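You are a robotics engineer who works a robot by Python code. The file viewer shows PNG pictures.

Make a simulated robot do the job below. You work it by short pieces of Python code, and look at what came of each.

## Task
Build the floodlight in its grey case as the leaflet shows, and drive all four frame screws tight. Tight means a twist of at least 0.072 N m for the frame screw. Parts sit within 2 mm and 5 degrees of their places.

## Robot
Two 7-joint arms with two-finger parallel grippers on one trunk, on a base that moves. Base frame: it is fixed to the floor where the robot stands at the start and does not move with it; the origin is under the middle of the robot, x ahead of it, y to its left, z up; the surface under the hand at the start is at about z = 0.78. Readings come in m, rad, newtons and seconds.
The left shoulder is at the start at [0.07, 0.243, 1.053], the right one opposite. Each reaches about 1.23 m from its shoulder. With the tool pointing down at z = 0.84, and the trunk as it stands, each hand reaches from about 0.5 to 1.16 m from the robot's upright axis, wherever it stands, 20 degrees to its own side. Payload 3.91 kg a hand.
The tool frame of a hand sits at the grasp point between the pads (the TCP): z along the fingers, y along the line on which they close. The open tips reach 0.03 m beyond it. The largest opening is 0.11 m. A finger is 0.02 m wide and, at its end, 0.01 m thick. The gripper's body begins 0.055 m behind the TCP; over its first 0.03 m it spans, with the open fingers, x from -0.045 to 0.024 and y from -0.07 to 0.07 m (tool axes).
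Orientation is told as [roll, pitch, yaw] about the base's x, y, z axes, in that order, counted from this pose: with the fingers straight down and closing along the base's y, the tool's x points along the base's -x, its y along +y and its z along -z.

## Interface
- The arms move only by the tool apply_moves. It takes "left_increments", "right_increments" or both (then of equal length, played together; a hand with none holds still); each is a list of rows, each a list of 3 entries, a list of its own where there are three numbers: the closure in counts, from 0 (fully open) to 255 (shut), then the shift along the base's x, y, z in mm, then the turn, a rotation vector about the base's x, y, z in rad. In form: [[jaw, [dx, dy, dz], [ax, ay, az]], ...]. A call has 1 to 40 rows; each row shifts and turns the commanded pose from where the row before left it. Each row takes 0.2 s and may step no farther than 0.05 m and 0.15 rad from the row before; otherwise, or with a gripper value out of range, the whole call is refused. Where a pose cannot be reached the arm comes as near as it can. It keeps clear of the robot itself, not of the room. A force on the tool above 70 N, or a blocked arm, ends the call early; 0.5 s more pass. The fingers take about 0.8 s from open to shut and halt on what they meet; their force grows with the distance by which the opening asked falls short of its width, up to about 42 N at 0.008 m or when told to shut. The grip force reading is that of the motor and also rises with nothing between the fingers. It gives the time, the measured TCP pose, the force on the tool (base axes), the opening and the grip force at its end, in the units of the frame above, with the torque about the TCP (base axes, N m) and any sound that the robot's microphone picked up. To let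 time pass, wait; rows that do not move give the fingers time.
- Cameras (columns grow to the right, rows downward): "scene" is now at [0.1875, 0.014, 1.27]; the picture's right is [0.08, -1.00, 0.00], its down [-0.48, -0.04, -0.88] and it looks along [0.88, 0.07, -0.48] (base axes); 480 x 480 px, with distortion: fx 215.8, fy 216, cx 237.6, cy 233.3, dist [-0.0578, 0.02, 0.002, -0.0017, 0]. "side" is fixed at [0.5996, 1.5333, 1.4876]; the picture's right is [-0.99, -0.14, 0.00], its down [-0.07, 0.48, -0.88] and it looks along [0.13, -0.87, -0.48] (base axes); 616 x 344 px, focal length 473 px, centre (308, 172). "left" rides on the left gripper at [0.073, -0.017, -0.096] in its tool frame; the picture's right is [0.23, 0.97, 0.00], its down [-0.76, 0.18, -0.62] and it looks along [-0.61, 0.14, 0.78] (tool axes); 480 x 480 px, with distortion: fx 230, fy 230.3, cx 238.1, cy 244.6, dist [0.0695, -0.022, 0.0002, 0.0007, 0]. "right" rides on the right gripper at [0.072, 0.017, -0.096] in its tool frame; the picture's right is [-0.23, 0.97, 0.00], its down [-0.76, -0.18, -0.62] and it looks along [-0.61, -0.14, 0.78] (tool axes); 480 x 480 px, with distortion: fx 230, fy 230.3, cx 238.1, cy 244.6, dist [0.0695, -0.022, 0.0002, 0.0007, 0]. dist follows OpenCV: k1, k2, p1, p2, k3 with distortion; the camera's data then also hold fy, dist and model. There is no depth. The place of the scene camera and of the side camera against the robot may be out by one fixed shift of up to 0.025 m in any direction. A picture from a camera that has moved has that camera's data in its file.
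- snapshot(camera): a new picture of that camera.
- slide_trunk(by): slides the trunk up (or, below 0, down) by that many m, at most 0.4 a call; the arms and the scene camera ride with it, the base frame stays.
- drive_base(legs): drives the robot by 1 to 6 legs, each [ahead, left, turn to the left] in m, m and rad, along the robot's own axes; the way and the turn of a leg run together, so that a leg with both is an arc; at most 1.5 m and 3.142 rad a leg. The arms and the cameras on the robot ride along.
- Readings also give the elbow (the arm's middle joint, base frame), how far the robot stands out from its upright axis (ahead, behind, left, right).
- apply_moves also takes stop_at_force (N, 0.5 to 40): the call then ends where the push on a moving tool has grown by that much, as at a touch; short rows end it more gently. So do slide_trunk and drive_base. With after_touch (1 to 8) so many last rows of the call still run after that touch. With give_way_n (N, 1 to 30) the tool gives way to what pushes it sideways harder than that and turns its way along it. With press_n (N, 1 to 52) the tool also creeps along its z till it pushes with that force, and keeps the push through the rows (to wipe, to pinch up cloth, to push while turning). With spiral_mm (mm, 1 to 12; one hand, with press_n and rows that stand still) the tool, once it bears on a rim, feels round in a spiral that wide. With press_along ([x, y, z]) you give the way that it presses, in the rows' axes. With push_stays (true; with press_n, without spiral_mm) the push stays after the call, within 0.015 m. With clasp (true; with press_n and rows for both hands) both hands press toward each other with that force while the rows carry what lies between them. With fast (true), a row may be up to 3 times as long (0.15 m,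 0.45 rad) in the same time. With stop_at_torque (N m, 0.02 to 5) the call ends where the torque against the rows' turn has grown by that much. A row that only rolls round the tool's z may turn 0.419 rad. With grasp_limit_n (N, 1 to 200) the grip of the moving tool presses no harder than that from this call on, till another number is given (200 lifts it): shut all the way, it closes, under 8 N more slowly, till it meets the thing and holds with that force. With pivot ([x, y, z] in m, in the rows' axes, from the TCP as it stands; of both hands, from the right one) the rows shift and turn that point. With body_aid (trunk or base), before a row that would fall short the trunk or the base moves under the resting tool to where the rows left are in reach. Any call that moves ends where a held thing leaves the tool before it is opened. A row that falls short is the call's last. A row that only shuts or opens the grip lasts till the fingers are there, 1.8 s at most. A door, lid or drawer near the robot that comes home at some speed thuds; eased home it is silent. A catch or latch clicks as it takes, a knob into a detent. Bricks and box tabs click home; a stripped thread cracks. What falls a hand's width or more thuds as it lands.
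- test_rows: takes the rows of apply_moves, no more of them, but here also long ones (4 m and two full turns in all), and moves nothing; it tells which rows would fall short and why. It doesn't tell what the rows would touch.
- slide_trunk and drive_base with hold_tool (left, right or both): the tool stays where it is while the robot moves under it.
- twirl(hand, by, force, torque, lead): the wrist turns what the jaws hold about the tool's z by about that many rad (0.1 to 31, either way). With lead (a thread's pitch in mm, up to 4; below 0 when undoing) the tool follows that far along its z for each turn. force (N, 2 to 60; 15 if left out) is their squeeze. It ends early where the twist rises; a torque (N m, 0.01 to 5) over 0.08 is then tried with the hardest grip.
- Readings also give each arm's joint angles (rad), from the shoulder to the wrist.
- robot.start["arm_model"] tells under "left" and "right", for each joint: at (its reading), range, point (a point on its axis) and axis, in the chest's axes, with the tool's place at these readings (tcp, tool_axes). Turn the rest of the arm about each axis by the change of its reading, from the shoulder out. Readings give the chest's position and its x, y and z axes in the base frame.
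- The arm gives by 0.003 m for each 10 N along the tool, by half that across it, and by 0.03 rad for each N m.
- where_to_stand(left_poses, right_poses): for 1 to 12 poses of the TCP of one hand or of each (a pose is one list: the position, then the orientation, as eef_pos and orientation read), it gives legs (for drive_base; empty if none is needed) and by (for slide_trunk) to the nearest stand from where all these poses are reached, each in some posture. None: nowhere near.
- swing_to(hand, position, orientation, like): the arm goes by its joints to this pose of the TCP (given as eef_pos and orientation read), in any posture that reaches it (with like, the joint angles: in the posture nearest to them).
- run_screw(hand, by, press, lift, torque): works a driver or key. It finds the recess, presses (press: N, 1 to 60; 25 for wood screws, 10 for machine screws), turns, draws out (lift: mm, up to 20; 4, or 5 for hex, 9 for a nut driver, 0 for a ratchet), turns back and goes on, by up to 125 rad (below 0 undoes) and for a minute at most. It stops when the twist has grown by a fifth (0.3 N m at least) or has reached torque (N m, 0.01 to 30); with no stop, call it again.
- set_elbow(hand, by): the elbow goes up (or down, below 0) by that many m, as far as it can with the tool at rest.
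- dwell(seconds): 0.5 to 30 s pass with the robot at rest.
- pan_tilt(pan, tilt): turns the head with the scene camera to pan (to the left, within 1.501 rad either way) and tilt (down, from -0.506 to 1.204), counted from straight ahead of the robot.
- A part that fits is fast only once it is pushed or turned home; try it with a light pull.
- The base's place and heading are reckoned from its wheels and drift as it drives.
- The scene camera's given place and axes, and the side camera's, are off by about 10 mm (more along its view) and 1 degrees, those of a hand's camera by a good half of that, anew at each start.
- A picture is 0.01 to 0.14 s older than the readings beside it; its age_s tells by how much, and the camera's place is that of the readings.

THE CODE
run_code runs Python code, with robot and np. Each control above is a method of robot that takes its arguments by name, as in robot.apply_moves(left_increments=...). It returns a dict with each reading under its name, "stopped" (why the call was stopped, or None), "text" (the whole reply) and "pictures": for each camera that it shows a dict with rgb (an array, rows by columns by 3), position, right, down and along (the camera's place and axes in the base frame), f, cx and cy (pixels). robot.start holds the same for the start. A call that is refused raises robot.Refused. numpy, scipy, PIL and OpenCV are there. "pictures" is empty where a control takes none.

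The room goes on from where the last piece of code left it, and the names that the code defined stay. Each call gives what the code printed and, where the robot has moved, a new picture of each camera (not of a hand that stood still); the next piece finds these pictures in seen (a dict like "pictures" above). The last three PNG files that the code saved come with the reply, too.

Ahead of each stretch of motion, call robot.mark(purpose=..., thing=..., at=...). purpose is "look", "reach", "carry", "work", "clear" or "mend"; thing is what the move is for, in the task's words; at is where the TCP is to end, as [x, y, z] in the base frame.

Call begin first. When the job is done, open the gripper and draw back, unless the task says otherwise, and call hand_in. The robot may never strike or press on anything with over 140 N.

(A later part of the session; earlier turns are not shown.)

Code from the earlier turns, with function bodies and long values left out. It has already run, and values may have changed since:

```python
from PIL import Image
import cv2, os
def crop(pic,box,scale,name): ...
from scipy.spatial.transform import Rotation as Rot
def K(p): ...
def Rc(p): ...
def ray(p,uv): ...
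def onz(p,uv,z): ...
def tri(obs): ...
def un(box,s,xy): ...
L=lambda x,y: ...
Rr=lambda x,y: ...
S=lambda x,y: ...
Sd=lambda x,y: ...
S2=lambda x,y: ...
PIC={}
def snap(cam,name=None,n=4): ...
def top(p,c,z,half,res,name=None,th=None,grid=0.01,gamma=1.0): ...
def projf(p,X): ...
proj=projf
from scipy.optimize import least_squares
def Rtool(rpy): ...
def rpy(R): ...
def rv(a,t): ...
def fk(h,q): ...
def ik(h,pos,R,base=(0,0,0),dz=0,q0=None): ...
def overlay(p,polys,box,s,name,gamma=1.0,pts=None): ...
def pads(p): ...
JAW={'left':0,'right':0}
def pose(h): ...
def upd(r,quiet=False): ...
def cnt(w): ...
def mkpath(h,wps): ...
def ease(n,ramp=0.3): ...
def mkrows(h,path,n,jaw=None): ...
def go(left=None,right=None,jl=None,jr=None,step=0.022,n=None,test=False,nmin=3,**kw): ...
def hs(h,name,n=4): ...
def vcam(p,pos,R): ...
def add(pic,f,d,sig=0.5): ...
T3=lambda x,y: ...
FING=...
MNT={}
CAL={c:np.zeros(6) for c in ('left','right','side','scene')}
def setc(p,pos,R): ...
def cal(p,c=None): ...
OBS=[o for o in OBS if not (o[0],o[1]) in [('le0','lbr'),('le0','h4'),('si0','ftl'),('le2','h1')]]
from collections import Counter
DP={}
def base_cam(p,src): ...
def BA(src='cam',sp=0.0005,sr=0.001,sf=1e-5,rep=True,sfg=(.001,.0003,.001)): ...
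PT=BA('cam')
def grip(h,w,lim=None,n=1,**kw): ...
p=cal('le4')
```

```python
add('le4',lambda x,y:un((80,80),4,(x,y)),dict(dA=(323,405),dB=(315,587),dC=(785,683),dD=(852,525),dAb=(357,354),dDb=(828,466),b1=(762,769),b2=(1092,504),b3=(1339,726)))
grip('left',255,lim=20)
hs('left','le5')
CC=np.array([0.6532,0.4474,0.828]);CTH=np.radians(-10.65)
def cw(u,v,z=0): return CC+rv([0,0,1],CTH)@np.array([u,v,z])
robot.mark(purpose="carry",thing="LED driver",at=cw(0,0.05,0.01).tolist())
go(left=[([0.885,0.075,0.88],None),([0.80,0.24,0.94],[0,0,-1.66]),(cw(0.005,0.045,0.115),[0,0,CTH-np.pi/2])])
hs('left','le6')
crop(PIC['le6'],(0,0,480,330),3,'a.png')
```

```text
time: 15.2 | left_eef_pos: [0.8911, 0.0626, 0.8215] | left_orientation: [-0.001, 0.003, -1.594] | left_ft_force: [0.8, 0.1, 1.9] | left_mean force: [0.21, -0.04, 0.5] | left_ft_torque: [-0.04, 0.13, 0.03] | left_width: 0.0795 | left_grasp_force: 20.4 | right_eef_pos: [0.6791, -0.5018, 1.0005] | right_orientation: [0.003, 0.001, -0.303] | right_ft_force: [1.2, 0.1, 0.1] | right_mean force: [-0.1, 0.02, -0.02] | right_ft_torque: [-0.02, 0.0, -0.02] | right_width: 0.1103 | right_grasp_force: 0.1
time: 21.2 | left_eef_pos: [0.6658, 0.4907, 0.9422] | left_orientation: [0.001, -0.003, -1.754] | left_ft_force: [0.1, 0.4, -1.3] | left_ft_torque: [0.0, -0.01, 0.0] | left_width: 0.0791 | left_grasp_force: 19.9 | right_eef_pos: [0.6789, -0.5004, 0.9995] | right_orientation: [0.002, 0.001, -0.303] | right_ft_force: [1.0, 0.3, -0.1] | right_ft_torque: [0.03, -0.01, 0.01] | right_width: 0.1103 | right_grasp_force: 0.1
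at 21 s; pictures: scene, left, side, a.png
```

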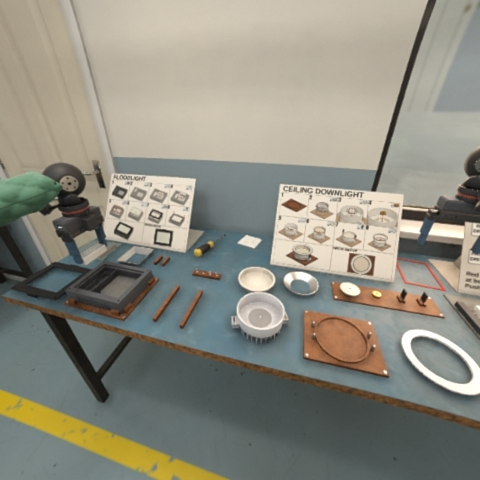

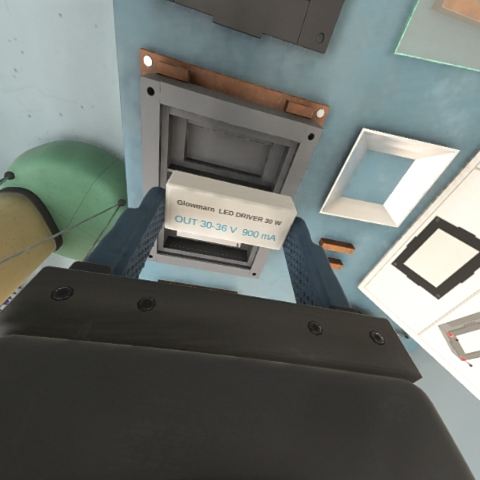

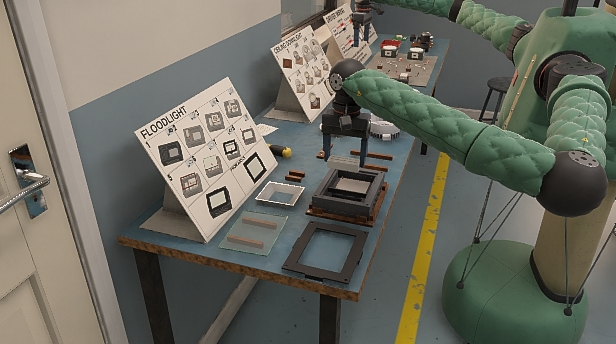

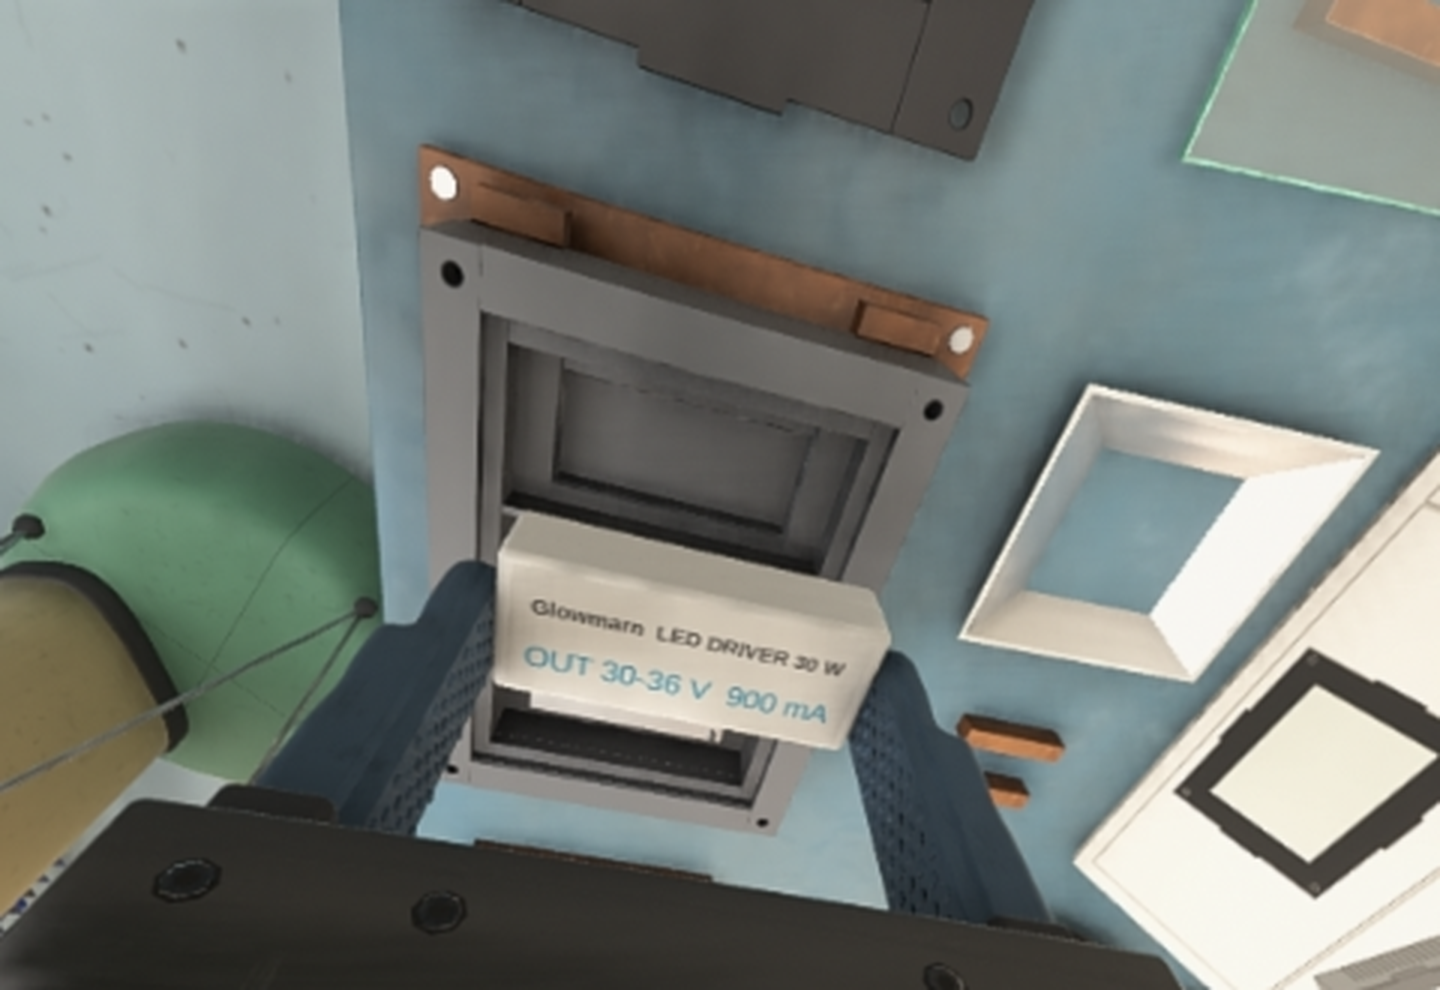

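```python
add('le6',T3,dict(c2=(451,273),c3=(933,410),c4=(762,822),c1=(452,769),f4=(961,113),g1=(1183,160),r2=(1088,383),r3=(1381,451),r4=(1196,682),r1=(958,638),ri4=(1149,615),lbr=(1073,861),fbr=(1172,791),fbl=(1310,647),ftr=(1316,899),itr=(1310,864),j2=(443,183),j3=(961,339),rc2=(482,311),rc3=(898,429),rc4=(753,807),rc1=(470,762),in2=(509,343),in3=(867,441),in4=(742,785),in1=(490,742),ri2=(1109,448),ri3=(1243,479),ri1=(1027,590)))
add('le0',L,dict(j2=(668,397),j1=(138,106),rc2=(604,452),rc3=(485,722),rc4=(109,566),rc1=(150,222),in3=(479,699),in4=(131,553),in1=(174,254),ri2=(427,819),ri3=(400,893),ri1=(322,785)),0.8)
def base_cam(p,src='mix'):
    if src=='cam' or p['cam'] not in MNT: return p
    t,R=MNT[p['cam']];a=1 if src=='tcp' else 0.5
    return setc(p,a*(p['tcp']+p['R']@t)+(1-a)*np.array(p['position']),Rot.from_matrix([p['R']@R,Rc(p)]).mean(weights=[a,1-a]).as_matrix())
def remnt():
  for h in ('left','right'):
    ns=[n for n in PIC if PIC[n]['cam']==h]
    ts=[PIC[n]['R'].T@(PIC[n]['position']-PIC[n]['tcp']) for n in ns]; rs=Rot.from_matrix([PIC[n]['R'].T@Rc(PIC[n]) for n in ns])
    print(h,np.mean(ts,0),np.std(ts,0)); MNT[h]=(np.mean(ts,0),rs.mean().as_matrix())
remnt()
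BA('tcp',1e-5,1e-5,rep=False);BA('cam',1e-5,1e-5,rep=False);BA('mix',1e-5,1e-5,rep=False)
PT=BA('mix')
def fin(n): return cal(base_cam(PIC[n]),CAL[PIC[n]['cam']]+DP.get(n,0))
def toolcam(n): return cal(setc(PIC[n],*MNT[PIC[n]['cam']]))
CC=np.mean([PT['c%d'%i] for i in (1,2,3,4)],0);v=PT['c2']-PT['c1']+PT['c3']-PT['c4'];u=PT['c3']-PT['c2']+PT['c4']-PT['c1'];CTH=(np.arctan2(-v[0],v[1])+np.arctan2(u[1],u[0]))/2
print(CC,np.degrees(CTH))
def wc(X): return (np.array(X)-CC)@rv([0,0,1],CTH)
for k in PT:
    if k[0] in 'crigj' : print(k,(wc(PT[k])*1000).round(1))
for k in 'dA dB dC dD dAb dDb b1 b2 b3 b4'.split(): print(k,PT[k])
top(fin('le6'),cw(0,0.045),CC[2]-0.019,(0.07,0.045),0.00015,'a.png',th=CTH,gamma=0.6)
top(fin('le0'),cw(0,0.045),CC[2]-0.019,(0.07,0.045),0.00015,'b.png',th=CTH,gamma=0.6)
Image.fromarray(np.hstack([np.array(Image.open(n)) for n in ('a.png','b.png')])).save('a.png');os.remove('b.png')
```

```text
left [ 0.0719 -0.0174 -0.0949] [0.0008 0.001  0.0006]
right [ 0.0734  0.0181 -0.0952] [0.0002 0.0004 0.0003]
tcp 1e-05 cost 124.05043118078412 [ 0.0066 -0.0001 -0.0131  0.0029  0.0051 -0.0037] [0.0017 0.0002 0.0048 0.0062 0.0021 0.0043] fg,df [-0.0004  0.0015  0.0008 -0.      0.     -0.    ] 
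 sd [0.0002 0.0003 0.0002 0.0007 0.0005 0.0005 0.0003 0.0004 0.0004 0.0011 0.0013 0.0013] [0.0001 0.0002 0.0005 0.     0.     0.    ]
cam 1e-05 cost 163.72622703485712 [ 0.0061  0.0005 -0.0125 -0.0004  0.0052 -0.0054] [ 0.0025  0.0011  0.0048  0.0042 -0.0028 -0.0011] fg,df [-0.0006  0.0007 -0.0014 -0.     -0.     -0.    ] 
 sd [0.0002 0.0003 0.0002 0.0007 0.0005 0.0005 0.0003 0.0004 0.0004 0.0011 0.0013 0.0013] [0.0001 0.0002 0.0005 0.     0.     0.    ]
mix 1e-05 cost 132.01806073147895 [ 0.0063  0.0002 -0.0128  0.0013  0.0052 -0.0045] [ 0.0021  0.0007  0.0048  0.0053 -0.0004  0.0016] fg,df [-0.0005  0.0011 -0.0003 -0.      0.     -0.    ] 
 sd [0.0002 0.0003 0.0002 0.0007 0.0005 0.0005 0.0003 0.0004 0.0004 0.0011 0.0012 0.0013] [0.0001 0.0002 0.0005 0.     0.     0.    ]
le0 rms 0.33 [-0.0563  0.3274 -0.3411 -0.3983 -0.1197 -0.2272] [('ri4', array([1.1, 0. ]))]
le1 rms 0.2 [ 0.0902 -0.0613 -0.35    0.529   0.1342  0.1809] []
le2 rms 0.24 [-0.3808 -0.0446 -0.1341 -0.1221 -0.7234 -1.0862] []
le3 rms 0.18 [ 0.4979 -0.3834  0.0221  0.1561  0.5228  0.1383] []
le4 rms 0.17 [-0.0639 -0.2002  0.2912  0.2029  0.1027  0.4207] []
le6 rms 0.15 [ 0.4694  0.2291  0.2415 -0.2949  0.3942  0.499 ] []
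ri0 rms 0.24 [ 0.0413 -0.0556 -0.237   0.1262 -0.0142  0.1283] []
si0 rms 0.24 [-0.0025  0.0141  0.0026  0.0022 -0.002  -0.0028] []
left fing [-0.   0.2  0.  -0.2 -0.2  0.3  0.  -0.3]
right fing [-0.1 -0.3  0.3  0.5 -0.  -0.1 -0.1  0. ]
mix 0.0005 cost 89.10636981748911 [ 0.0064  0.0009 -0.012   0.0035  0.004  -0.0046] [ 0.0022  0.0012  0.0053  0.0065 -0.0009  0.0007] fg,df [-0.0006  0.0006 -0.0011 -0.      0.     -0.    ] 
 sd [0.0003 0.0006 0.0008 0.0015 0.0013 0.0011 0.0005 0.0007 0.0008 0.0026 0.0029 0.0018] [0.0001 0.0003 0.0009 0.     0.     0.    ]
[0.6519 0.4481 0.8296] -10.726905981367384
itl [293.9  21.1  12.3]
itr [292.3 -40.8  14.2]
r4 [234.    6.2 -34.8]
ri4 [208.5  24.3 -49.9]
c1 [-67.1 -87.3  -0.2]
c2 [-67.3  87.2   0.5]
c3 [67.4 87.1 -0.4]
c4 [ 67.  -87.    0.1]
g1 [117.1 153.8 -33.7]
g4 [234.7 164.5 -34.9]
g3 [222.  321.6 -33.9]
r1 [126.8   3.7 -33.8]
r2 [124.9  99.5 -35.9]
r3 [232.4 102.2 -35.9]
j2 [-80.9 101.2 -41.1]
rc2 [-60.   80.6  -1.4]
rc3 [59.3 80.4  0.8]
rc4 [ 60.4 -80.2  -1.3]
rc1 [-59.6 -80.2   1.6]
in3 [53.  74.2 -4.1]
in4 [ 54.3 -74.8  -8.2]
in1 [-53.5 -73.5  -5. ]
ri2 [153.9  80.5 -53.4]
ri3 [204.   82.2 -47.6]
ri1 [154.6  22.3 -53.1]
dA [0.8492 0.0796 0.7989]
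dB [0.8482 0.0485 0.799 ]
dC [0.9284 0.0467 0.8011]
dD [0.929  0.0778 0.8001]
dAb [0.85   0.0806 0.7809]
dDb [0.9282 0.0786 0.782 ]
b1 [0.939  0.0068 0.7806]
b2 [0.9758 0.0802 0.78  ]
b3 [1.0489 0.044  0.7813]
b4 [ 1.0124 -0.0306  0.781 ]
at 21 s; pictures: a.png
```

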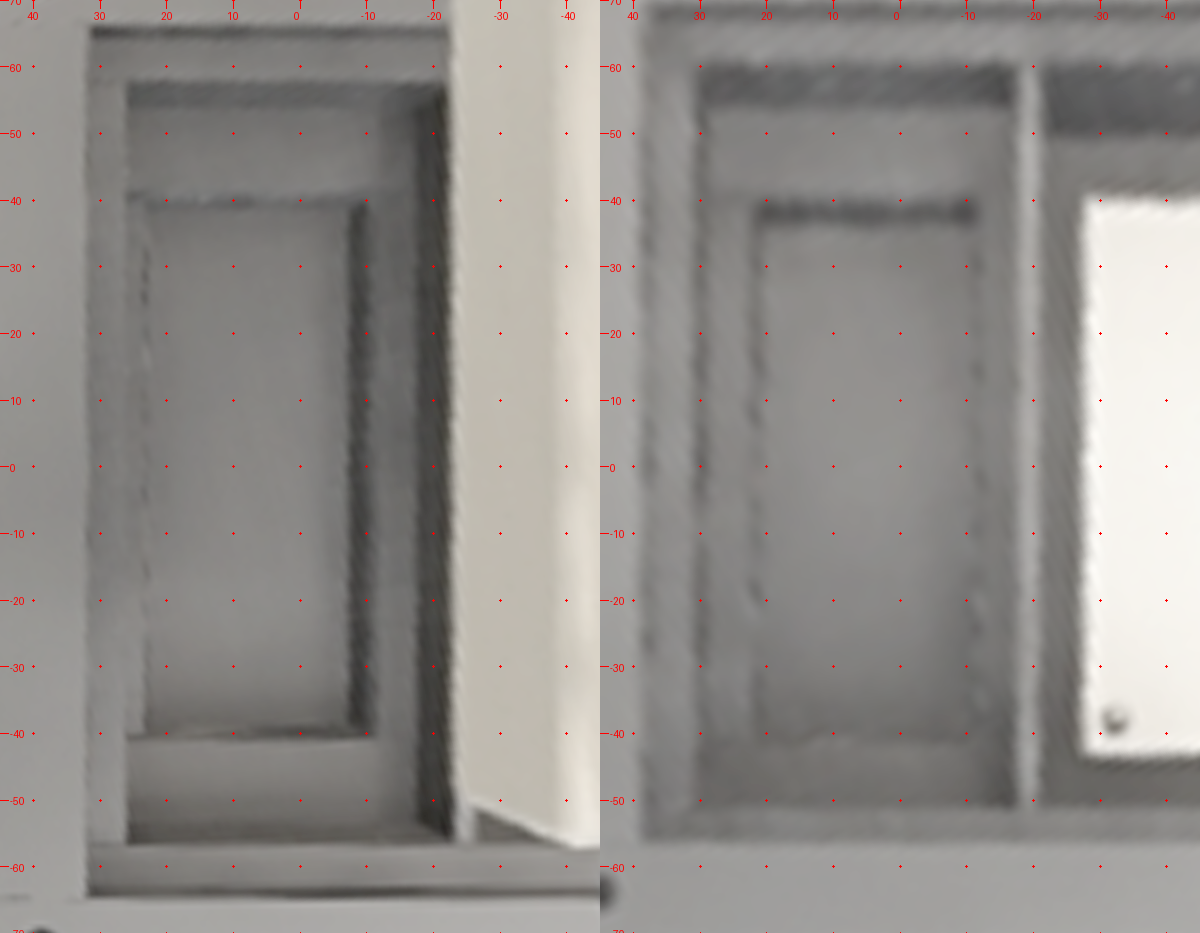

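```python
def pnp(p,M,uv,t0,R0_,w=1e-3):
    M=np.array(M,float);uv=np.array(uv,float)
    def f(x): return np.r_[(proj(p,M@(Rot.from_rotvec(x[3:]).as_matrix()@R0_).T+x[:3])-uv).ravel(),x[3:]*w]
    s=least_squares(f,np.r_[t0,0,0,0],x_scale=0.001); return s.x[:3],Rot.from_rotvec(s.x[3:]).as_matrix()@R0_,s.x[3:],s.fun[:-3].round(1)
tc=toolcam('le6')
uv=[T3(*q) for q in [(499,548),(494,683),(838,749),(892,637)]]
for z in (0.020,0.021,0.022):
    Q=np.array([onz(tc,q,z) for q in uv]);print(z,Q*1000,Q.mean(0)*1000)
print(onz(tc,T3(524,513),0.040),onz(tc,T3(875,591),0.040))
a=crop(PIC['le5'],(130,140,330,270),4,'a.png');crop(PIC['le6'],(130,140,330,270),4,'b.png')
Image.fromarray(np.hstack([np.array(Image.open(n)) for n in ('a.png','b.png')])).save('a.png');os.remove('b.png')
```

```text
0.02 [[ 18.1163 -39.7789  20.    ]
 [-13.2147 -39.5917  20.    ]
 [-13.2882  39.1374  20.    ]
 [ 17.5852  39.7029  20.    ]] [ 2.2996 -0.1326 20.    ]
0.021 [[ 17.6206 -39.9965  21.    ]
 [-13.9614 -39.8078  21.    ]
 [-14.0355  39.552   21.    ]
 [ 17.0852  40.1221  21.    ]] [ 1.6772 -0.0326 21.    ]
0.022 [[ 17.1249 -40.2141  22.    ]
 [-14.7081 -40.0239  22.    ]
 [-14.7828  39.9666  22.    ]
 [ 16.5853  40.5412  22.    ]] [ 1.0548  0.0674 22.    ]
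[ 0.0173 -0.0393  0.04  ] [0.0179 0.0396 0.04  ]
at 21 s; pictures: a.png
```

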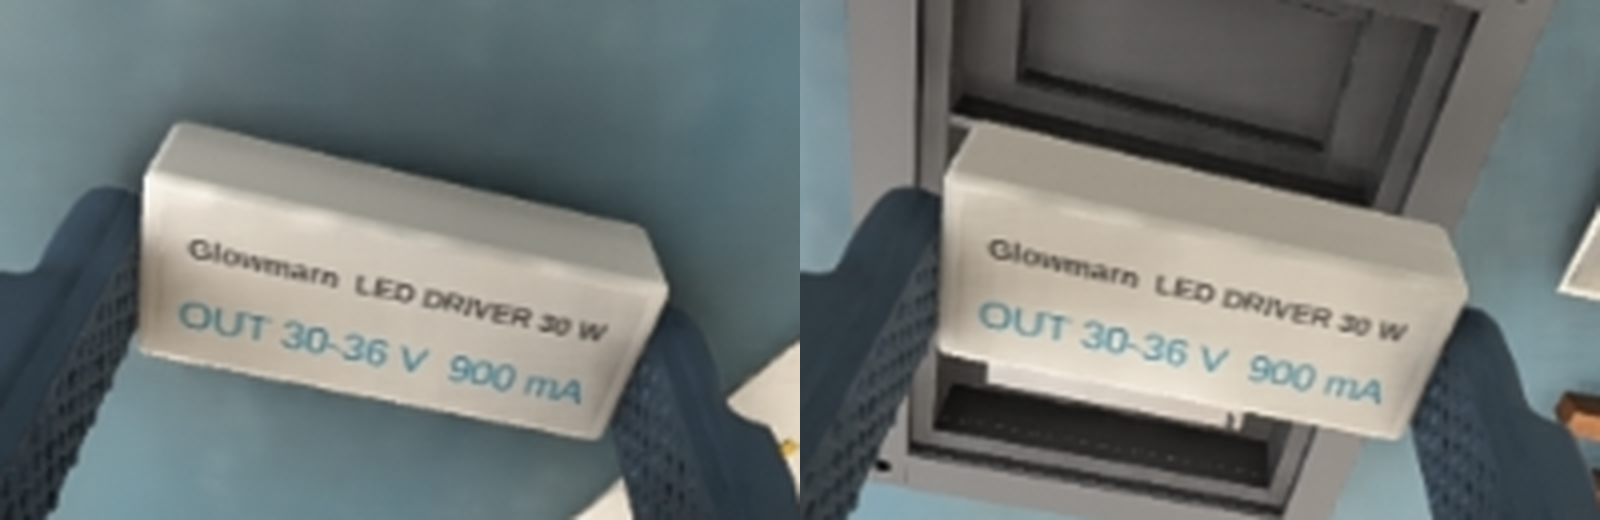

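```python
hist=[('le0','le1',[0.87,0.455,1.075],[0,-0.75,-0.3]),('le1','le2',[0.82,0.26,0.98],[0,-0.15,-0.9]),('le2','le3',[0.885,0.06,0.89],[0,0,-1.585]),('le3','le4',[0.8898,0.062,0.8205],[0,0,-np.pi/2-0.025]),
('le5','le6',np.array([0.6532,0.4474,0.828])+rv([0,0,1],np.radians(-10.65))@np.array([.005,.045,.115]),[0,0,np.radians(-10.65)-np.pi/2])]
cp,cR=PIC['le0']['tcp'].copy(),PIC['le0']['R'].copy()
PIC['le0']['cmd']=(cp.copy(),cR.copy())
def camtcp(p):
    t,R=MNT[p['cam']];Rt=Rc(p)@R.T;return np.array(p['position'])-Rt@t,Rt
for a,b,t,o in hist:
    if a=='le5': PIC[a]['cmd']=(cp.copy(),cR.copy())
    cp=cp+np.array(t)-PIC[a]['tcp'];cR=Rtool(o)@PIC[a]['R'].T@cR;PIC[b]['cmd']=(cp.copy(),cR.copy())
for n in ['le%d'%i for i in range(7)]:
    p=PIC[n];c=p['cmd'];ct=camtcp(p)
    q=cal(base_cam(p),DP.get(n,np.zeros(6)));bt=camtcp(q)
    print(n,'tcp',((p['tcp']-c[0])*1e3).round(1),(Rot.from_matrix(p['R']@c[1].T).as_rotvec()*1e3).round(1),'cam',((ct[0]-c[0])*1e3).round(1),(Rot.from_matrix(ct[1]@c[1].T).as_rotvec()*1e3).round(1),'ba',((bt[0]-c[0])*1e3).round(1))
```

```text
le0 tcp [0. 0. 0.] [0. 0. 0.] cam [-1.4 -1.4 -1. ] [-2.9  2.1 -0.8] ba [-0.6 -0.7  0. ]
le1 tcp [-2.1 -0.   1.5] [ 0.5  4.  -1.7] cam [-3.5 -1.1  1. ] [ 0.9  3.7 -2.3] ba [-3.2 -0.4  1.2]
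le2 tcp [-1.2 -0.3  0.6] [ 0.7 -2.5 -1.4] cam [-1.5 -1.2  0.5] [ 1.3 -3.  -1.9] ba [-1.7 -1.   0.6]
le3 tcp [-2.6 -0.   1.1] [-1.   2.8 -1.7] cam [-2.1 -0.5  1.4] [-1.1  3.2 -1.7] ba [-1.9  0.2  1. ]
le4 tcp [-1.1 -1.1  0.1] [4.  1.7 0.1] cam [ 0.2 -1.2  1.2] [2.4 1.2 1.4] ba [-0.5 -1.1  0.3]
le5 tcp [-1.3  0.6  2.1] [2.1 3.8 0.1] cam [-0.2  0.3  1.3] [ 1.   2.9 -0.2] ba [-0.8  0.4  1.7]
le6 tcp [-1.9  0.6  1.3] [-0.5  3.   2.7] cam [-1.4 -0.7  1.5] [0.3 1.7 3.9] ba [-1.1 -0.4  1.4]
at 21 s; pictures: none, as the robot has not moved
```

```python
go(left=[(cw(0,0.0489,0.07),[0,0,CTH-np.pi/2]),(cw(0,0.0489,0.032),None)],n=8)
hs('left','le7')
def rect(u0,u1,v0,v1,z): return np.array([cw(u/1e3,v/1e3,z/1e3) for u,v in [(u0,v0),(u0,v1),(u1,v1),(u1,v0),(u0,v0)]])
HOLES=np.array([[-67.2,-87.2,0],[-67.2,87.2,0],[67.2,87.2,0],[67.2,-87.2,0]])/1e3
overlay(fin('le7'),[rect(-60,60,-80.3,80.3,0),rect(-41,41,33.8,67.4,-19),rect(-53.7,53.7,-74,74,-6)],(60,60,400,320),4,'a.png',0.7,pts=[cw(*h) for h in HOLES])
print(wc(pose('left')[0])*1e3)
```

```text
time: 23.2 | left_eef_pos: [0.6612, 0.495, 0.8614] | left_orientation: [0.0, -0.003, -1.761] | left_ft_force: [0.6, 0.5, -0.3] | left_ft_torque: [-0.03, 0.0, -0.01] | left_width: 0.0791 | left_grasp_force: 21.0 | right_eef_pos: [0.6789, -0.5004, 0.9995] | right_orientation: [0.002, 0.0, -0.303] | right_ft_force: [0.4, -0.8, -1.6] | right_ft_torque: [0.01, -0.01, 0.02] | right_width: 0.1103 | right_grasp_force: 0.1
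[ 0.4468 47.7692 31.7898]
at 23 s; pictures: scene, left, side, a.png
```

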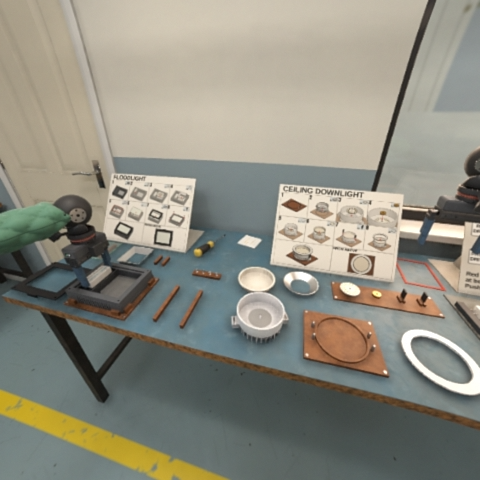

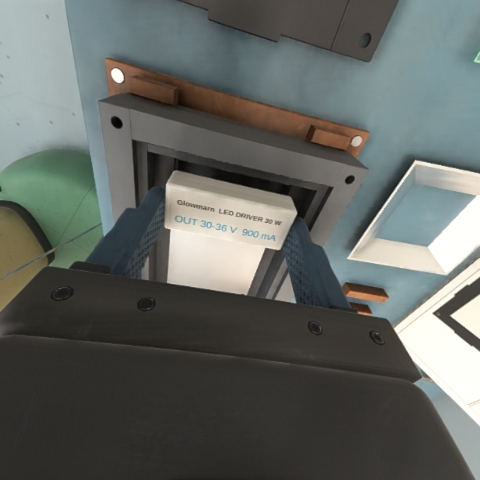

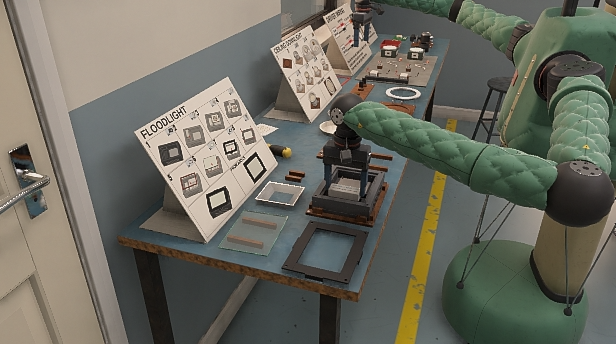

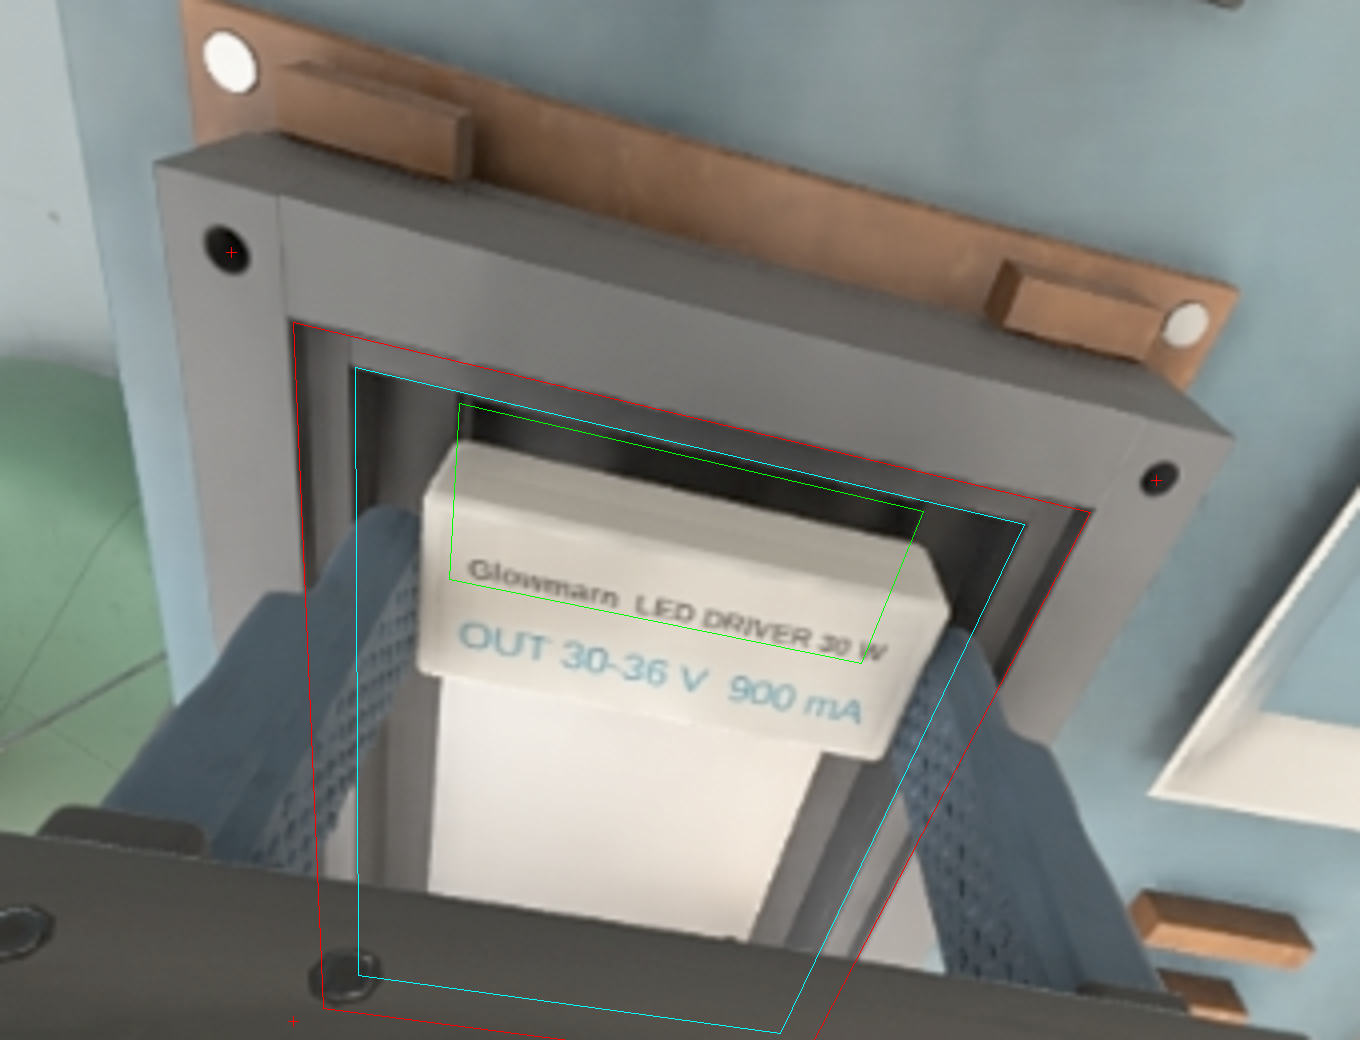

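```python
add('le7',lambda x,y:un((60,60),4,(x,y)),dict(c2=(227,249),c3=(1159,478),j2=(231,62),j3=(1186,324),rc2=(289,318),rc3=(1094,511),r1=(1147,795)))
def mv(h,d,n=1,jaw=None,rot=(0,0,0),pre=(),post=(),quiet=False,**kw):
    j=JAW[h] if jaw is None else jaw
    rows=[[j,list(map(float,q)),[0,0,0]] for q in pre]+[[j,(np.array(d,float)/n).tolist(),(np.array(rot,float)/n).tolist()]]*n+[[j,list(map(float,q)),[0,0,0]] for q in post]
    r=robot.apply_moves(**{h+'_increments':rows},**kw);JAW[h]=j;return upd(r,quiet)
def cd(u,v,z=0): return rv([0,0,1],CTH)@np.array([u,v,z],float)
r=mv('left',[0,0,-20],n=10,pre=[cd(-0.4,1.0,-2)],stop_at_force=5)
print(r['stopped'],wc(pose('left')[0])*1e3)
hs('left','le8')
overlay(fin('le8'),[rect(-60,60,-80.3,80.3,0),rect(-41,41,33.8,67.4,-19)],(60,60,400,320),4,'a.png',0.7,pts=[cw(*h) for h in HOLES])
```

```text
time: 25.8 | left_eef_pos: [0.6601, 0.496, 0.8411] | left_orientation: [-0.002, -0.001, -1.761] | left_ft_force: [1.0, -0.9, 2.1] | left_ft_torque: [0.04, 0.14, 0.0] | left_width: 0.0791 | left_grasp_force: 20.2 | right_eef_pos: [0.6787, -0.5009, 0.9994] | right_orientation: [0.002, 0.0, -0.303] | right_ft_force: [-0.4, 0.5, 0.1] | right_ft_torque: [0.01, 0.0, 0.0] | right_width: 0.1103 | right_grasp_force: 0.0
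None [-0.8201 48.5469 11.4898]
at 26 s; pictures: scene, left, side, a.png
```

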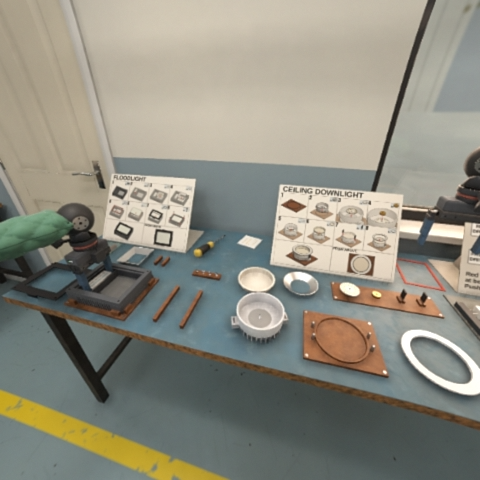

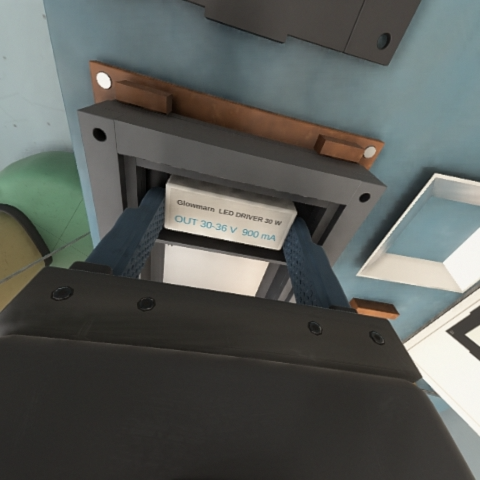

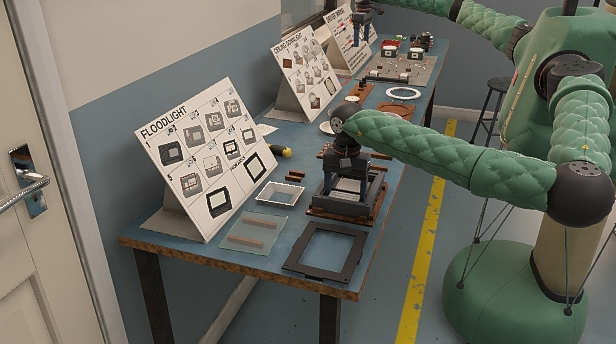

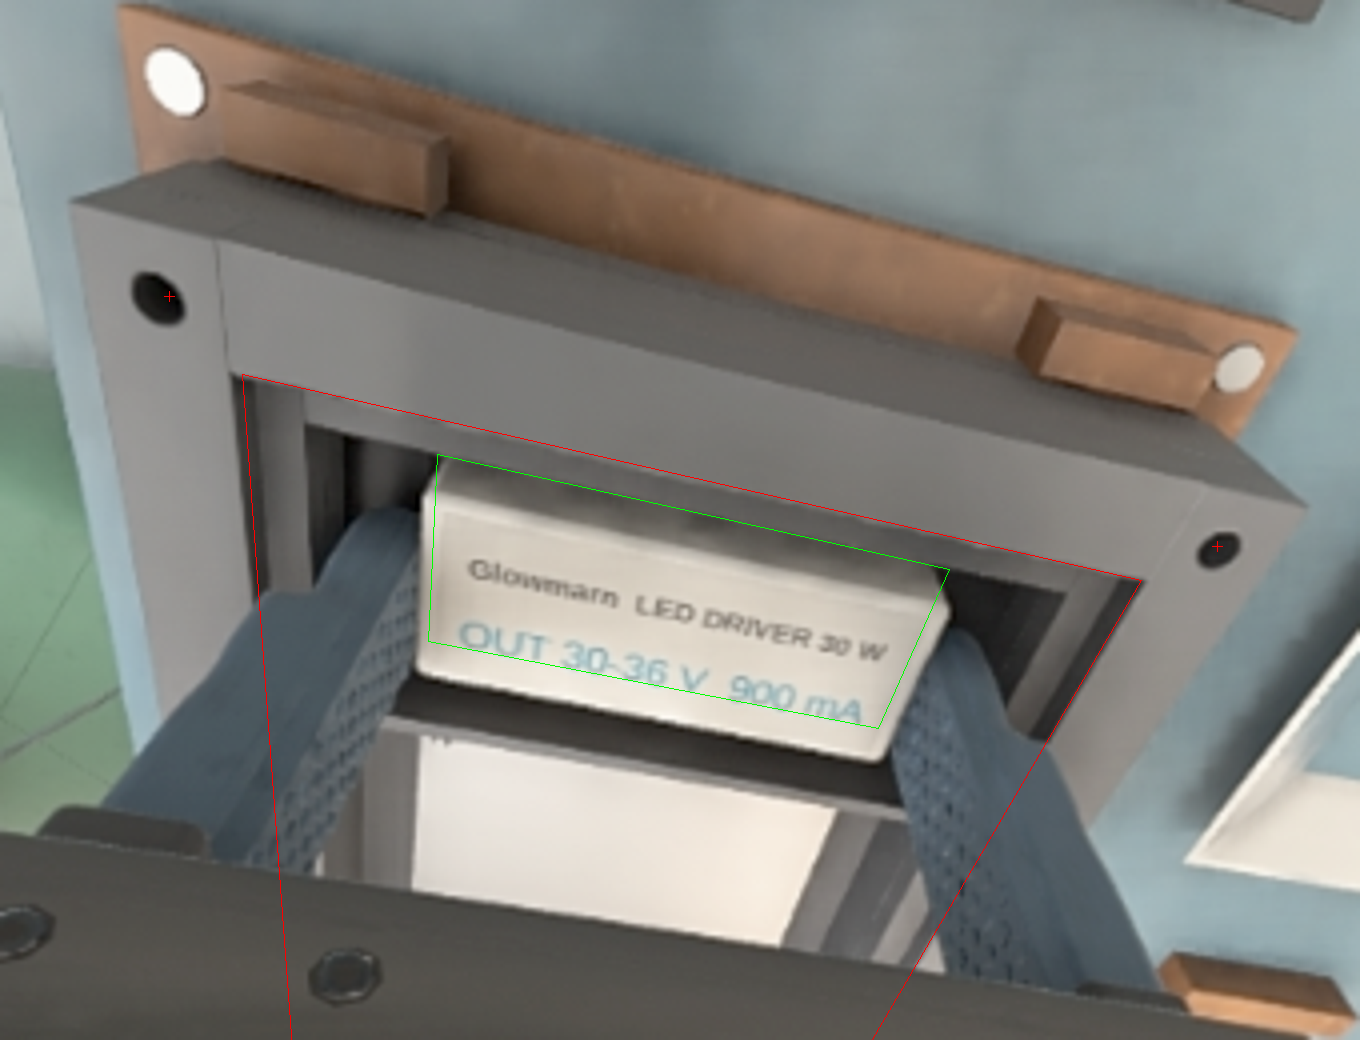

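```python
add('le8',lambda x,y:un((60,60),4,(x,y)),dict(c2=(158,298),c3=(1219,549),j2=(175,81),j3=(1238,368),rc2=(230,371),rc3=(1145,581),r1=(1183,861)))
robot.mark(purpose="clear",thing="LED driver",at=cw(0.01,0.02,0.10).tolist())
grip('left',0.0845)
p0=pose('left')[0]
go(left=[(p0+[0,0,0.045],None),(cw(0.012,0.015,0.10),None)])
hs('left','le9')
crop(PIC['le9'],(0,0,480,330),3,'a.png')
for q in [(1438,447),(1070,795)]: X=onz(fin('le3'),T3(*q),0.78);print('wall',X,wc(X))
print(wc([0.994,0.025,0.78]),onz(fin('le3'),T3(911,884),0.78),PT['l2bl'])
```

```text
time: 26.6 | left_eef_pos: [0.6606, 0.4961, 0.8406] | left_orientation: [-0.002, -0.001, -1.761] | left_ft_force: [-2.5, 0.7, 2.2] | left_mean force: [-1.23, -0.47, 2.77] | left_ft_torque: [-0.01, -0.08, 0.02] | left_width: 0.0841 | left_grasp_force: 0.1 | right_eef_pos: [0.6789, -0.5005, 0.9994] | right_orientation: [0.002, 0.001, -0.303] | right_ft_force: [0.6, 0.0, -0.2] | right_mean force: [-0.25, -0.09, -0.14] | right_ft_torque: [-0.01, 0.0, 0.03] | right_width: 0.1103 | right_grasp_force: 0.0
time: 28.2 | left_eef_pos: [0.6664, 0.4599, 0.9282] | left_orientation: [-0.003, -0.001, -1.761] | left_ft_force: [-0.3, 0.0, 0.4] | left_ft_torque: [0.0, -0.01, 0.04] | left_width: 0.0845 | left_grasp_force: 0.1 | right_eef_pos: [0.6787, -0.5006, 0.9996] | right_orientation: [0.002, 0.0, -0.303] | right_ft_force: [0.0, -0.2, -0.6] | right_ft_torque: [0.03, -0.01, 0.01] | right_width: 0.1103 | right_grasp_force: 0.1
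wall [1.088  0.1235 0.78  ] [ 0.4889 -0.2378 -0.0496]
wall [ 1.0607 -0.0231  0.78  ] [ 0.4894 -0.3869 -0.0496]
[ 0.4149 -0.3521 -0.0496] [ 1.0193 -0.0918  0.78  ] [ 0.83   -0.053   0.7838]
at 28 s; pictures: scene, left, side, a.png
```

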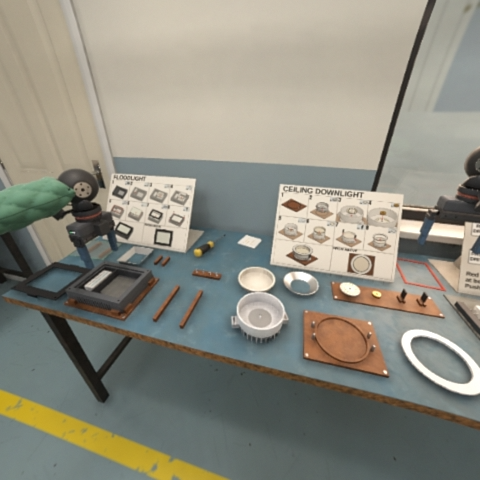

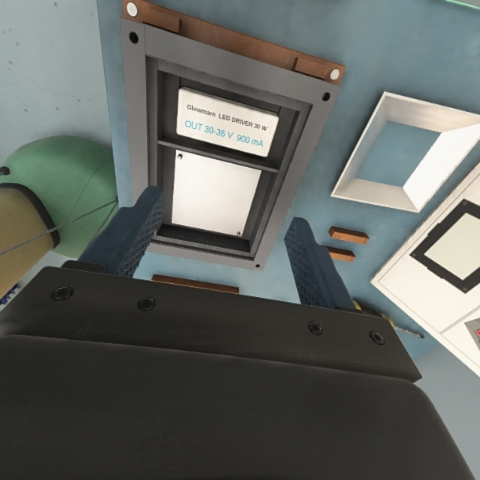

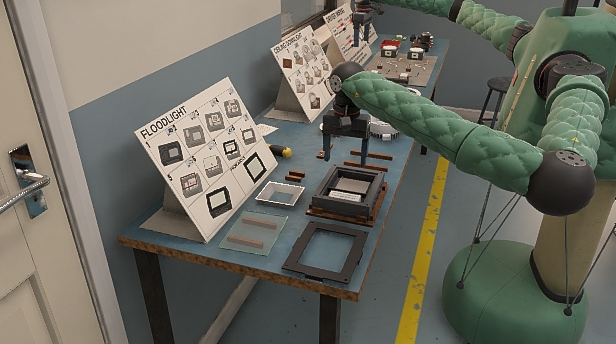

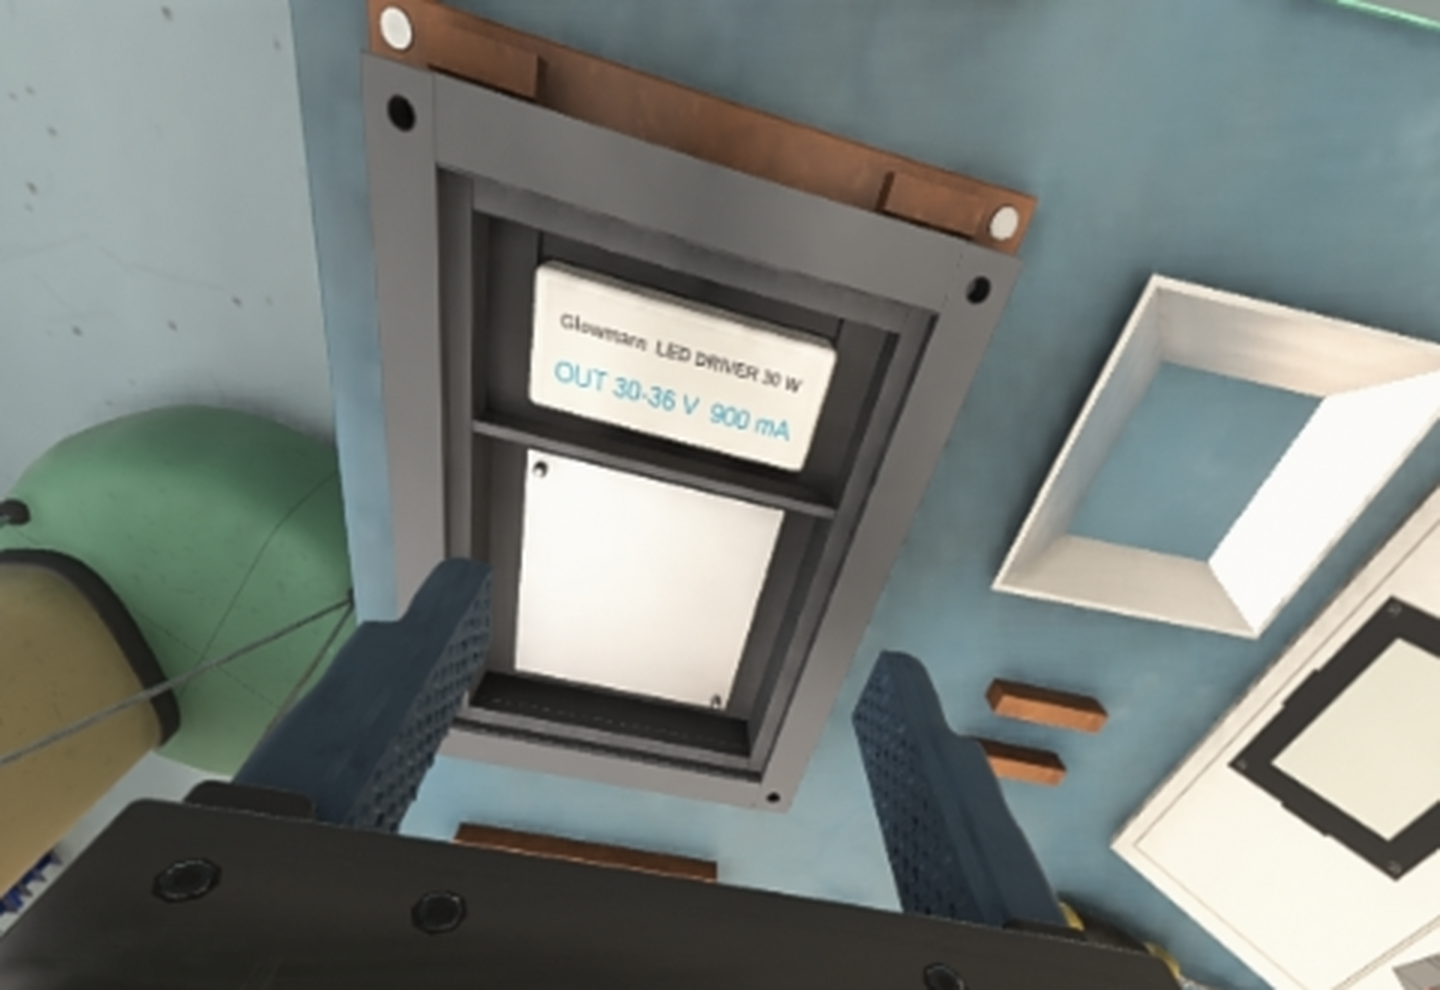

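```python
add('le9',T3,dict(c2=(400,112),c3=(978,290),c4=(772,797),r2=(1153,273),r4=(1257,639),r1=(992,589),ri4=(1208,562),lbr=(1110,846),fbr=(1227,765),fbl=(1392,595),ftr=(1397,882),itr=(1389,843),j2=(396,28),j3=(1004,222),rc2=(437,166),rc3=(940,311),rc4=(762,781),in2=(473,211),in3=(899,333),in4=(750,760),in1=(468,703),ri2=(1165,360),ri3=(1322,397),ri1=(1067,534),p1=(515,669),p4=(724,713),eA=(537,268),eB=(529,401),eC=(802,472),eD=(838,351)))
add('le8',lambda x,y:un((60,60),4,(x,y)),dict(in2=(304,423),in3=(1063,594)))
add('le7',lambda x,y:un((60,60),4,(x,y)),dict(in2=(350,365),in3=(1027,525)))
add('le6',T3,dict(p1=(529,705),p4=(720,744)))
add('le0',L,dict(p1=(207,296),p2=(431,409),p3=(367,610),p4=(168,521)))
PT=BA('mix')
def recase():
    global CC,CTH
    CC=np.mean([PT['c%d'%i] for i in (1,2,3,4)],0);v=PT['c2']-PT['c1']+PT['c3']-PT['c4'];u=PT['c3']-PT['c2']+PT['c4']-PT['c1'];CTH=(np.arctan2(-v[0],v[1])+np.arctan2(u[1],u[0]))/2;print(CC,np.degrees(CTH))
recase()
for k in PT:
    if k[0] in 'crigjp' : print(k,(wc(PT[k])*1000).round(1))
for z in (-0.009,-0.010,-0.011): print(z,[(wc(onz(fin('le9'),T3(*q),CC[2]+z))*1e3).round(1)[:2] for q in [(537,268),(529,401),(802,472),(838,351)]])
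ims=[]
for n,c in [('le9',(180,156)),('le9',(238,234)),('le6',(238,245)),('le0',(204,124)),('le0',(145,149))]:
    ims.append(np.array(Image.fromarray(PIC[n]['rgb']).crop((c[0]-8,c[1]-8,c[0]+8,c[1]+8)).resize((320,320),Image.BICUBIC)))
Image.fromarray(np.hstack(ims)).save('a.png')
```

```text
le0 rms 0.4 [ 0.103   0.5836 -0.5611 -0.5109 -0.2295  0.0326] [('ftr', array([-0.9,  0.3])), ('ri4', array([ 1.2, -0. ])), ('ri1', array([ 0.4, -1.2]))]
le1 rms 0.2 [ 0.0558 -0.0985 -0.3245  0.5332  0.2378  0.2446] []
le2 rms 0.24 [-0.3987 -0.0365 -0.3106 -0.1888 -0.6966 -1.1762] []
le3 rms 0.18 [ 0.4801 -0.4748  0.0175  0.2168  0.4624  0.0986] []
le4 rms 0.17 [-0.0914 -0.3495  0.2418  0.2884  0.0856  0.4176] []
le6 rms 0.25 [ 0.3395  0.1795 -0.1129 -0.8121  0.1025  0.0117] []
le7 rms 0.15 [ 0.037   0.1898  0.204  -0.3327  0.0887 -0.1078] []
le8 rms 0.23 [ 0.5501 -0.2957  0.585   0.2009 -0.1992  0.3639] []
le9 rms 0.29 [-0.271   0.2636  0.0506  0.6004  0.6507 -0.0492] []
ri0 rms 0.24 [ 0.0113 -0.0547 -0.2421  0.1279 -0.0294  0.1185] []
si0 rms 0.25 [-0.0024  0.0137  0.0031  0.0017 -0.0019 -0.0036] []
left fing [-0.1  0.1 -0.  -0.2 -0.2  0.3 -0.  -0.3]
right fing [-0.  -0.3  0.3  0.5 -0.  -0.1 -0.1  0. ]
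mix 0.0005 cost 146.01955277996402 [ 0.0064  0.001  -0.0118  0.0046  0.0042 -0.0049] [ 0.0021  0.0013  0.0055  0.0071 -0.0005  0.0007] fg,df [-0.0006  0.0006 -0.0012 -0.      0.     -0.    ] 
 sd [0.0002 0.0006 0.0007 0.0014 0.0012 0.001  0.0005 0.0007 0.0008 0.0025 0.0028 0.0018] [0.0001 0.0002 0.0009 0.     0.     0.    ]
[0.6517 0.4484 0.8302] -10.693546848526703
itl [293.8  20.7  11.9]
itr [292.3 -41.2  13.8]
r4 [233.9   5.8 -35.3]
ri4 [208.7  24.3 -50.9]
c1 [-67.1 -87.3  -0.4]
c2 [-66.9  87.1   0.4]
c3 [67.2 87.2  0.3]
c4 [ 66.8 -87.   -0.3]
g1 [116.9 153.6 -33.9]
g4 [234.6 164.2 -35.3]
g3 [221.9 321.1 -34.2]
r1 [126.9   3.2 -34.8]
r2 [124.5  99.6 -35.7]
r3 [232.2 102.1 -36.3]
j2 [-81.  101.1 -41.9]
j3 [ 80.3 101.5 -40.5]
rc2 [-60.   80.3  -0.5]
rc3 [59.3 81.2  2.1]
rc4 [ 60.5 -80.3  -1.5]
rc1 [-59.5 -80.2   1.3]
in2 [-53.8  73.7  -6. ]
in3 [53.1 74.3 -4.3]
in4 [ 54.4 -75.1  -7.9]
in1 [-53.7 -73.1  -5.7]
ri2 [152.7  80.6 -53.5]
ri3 [204.5  82.  -49.1]
ri1 [154.5  22.  -54.5]
p1 [-41.9 -66.7 -25.3]
p4 [ 42.2 -67.5 -24.6]
-0.009 [array([-38.9,  66. ]), array([-39.1,  35.1]), array([40.8, 34.8]), array([40.4, 66.6])]
-0.01 [array([-39. ,  65.8]), array([-39.3,  34.8]), array([41. , 34.5]), array([40.6, 66.4])]
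-0.011 [array([-39.2,  65.7]), array([-39.5,  34.6]), array([41.2, 34.2]), array([40.8, 66.3])]
at 28 s; pictures: a.png
```

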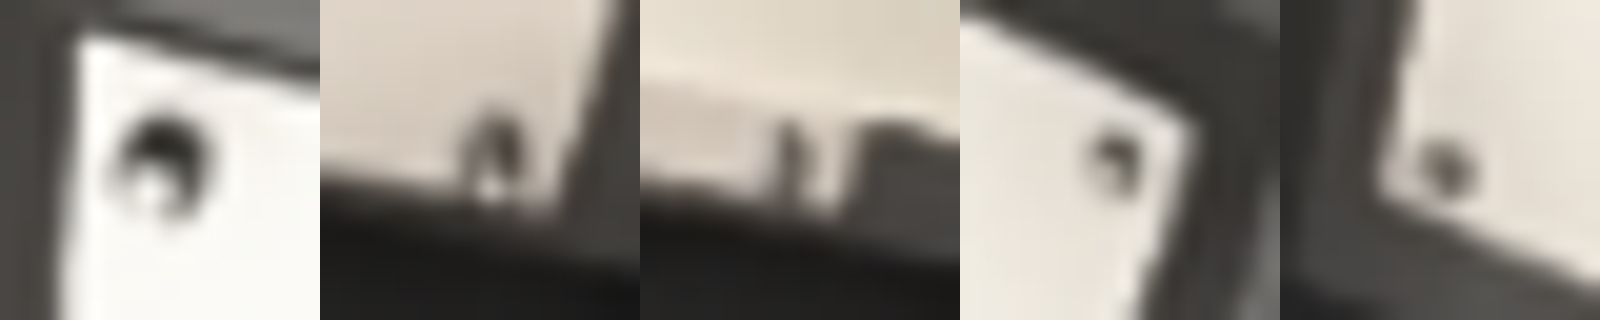

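```python
BC=np.mean([PT['b%d'%i] for i in (1,2,3,4)],0);d=PT['b3']-PT['b2']+PT['b4']-PT['b1'];BTH=np.arctan2(d[1],d[0]);print(BC,np.degrees(BTH),np.linalg.norm(d)/2)
robot.mark(purpose="reach",thing="LED board",at=[BC[0],BC[1],0.81])
go(left=[([0.83,0.21,0.925],[0,0,-1.9]),([BC[0]-0.012,BC[1]+0.012,0.875],[0,0,BTH-np.pi/2]),([BC[0]-0.003,BC[1]+0.001,0.842],None)],jl=cnt(0.094))
hs('left','le10')
overlay(fin('le10'),[np.array([PT[k] for k in ('b1','b2','b3','b4','b1')])],(100,80,360,320),5,'a.png')
```

```text
[0.994  0.0252 0.7805] -26.686344975378788 0.08195363132017013
time: 34.6 | left_eef_pos: [0.992, 0.027, 0.8425] | left_orientation: [0.002, 0.0, -2.034] | left_ft_force: [-0.5, 0.5, 0.0] | left_ft_torque: [-0.06, 0.0, -0.01] | left_width: 0.0943 | left_grasp_force: 0.1 | right_eef_pos: [0.6787, -0.5004, 1.001] | right_orientation: [0.003, 0.001, -0.303] | right_ft_force: [0.0, -0.2, -0.7] | right_ft_torque: [0.01, -0.06, 0.02] | right_width: 0.1103 | right_grasp_force: 0.1
at 35 s; pictures: scene, left, side, a.png
```

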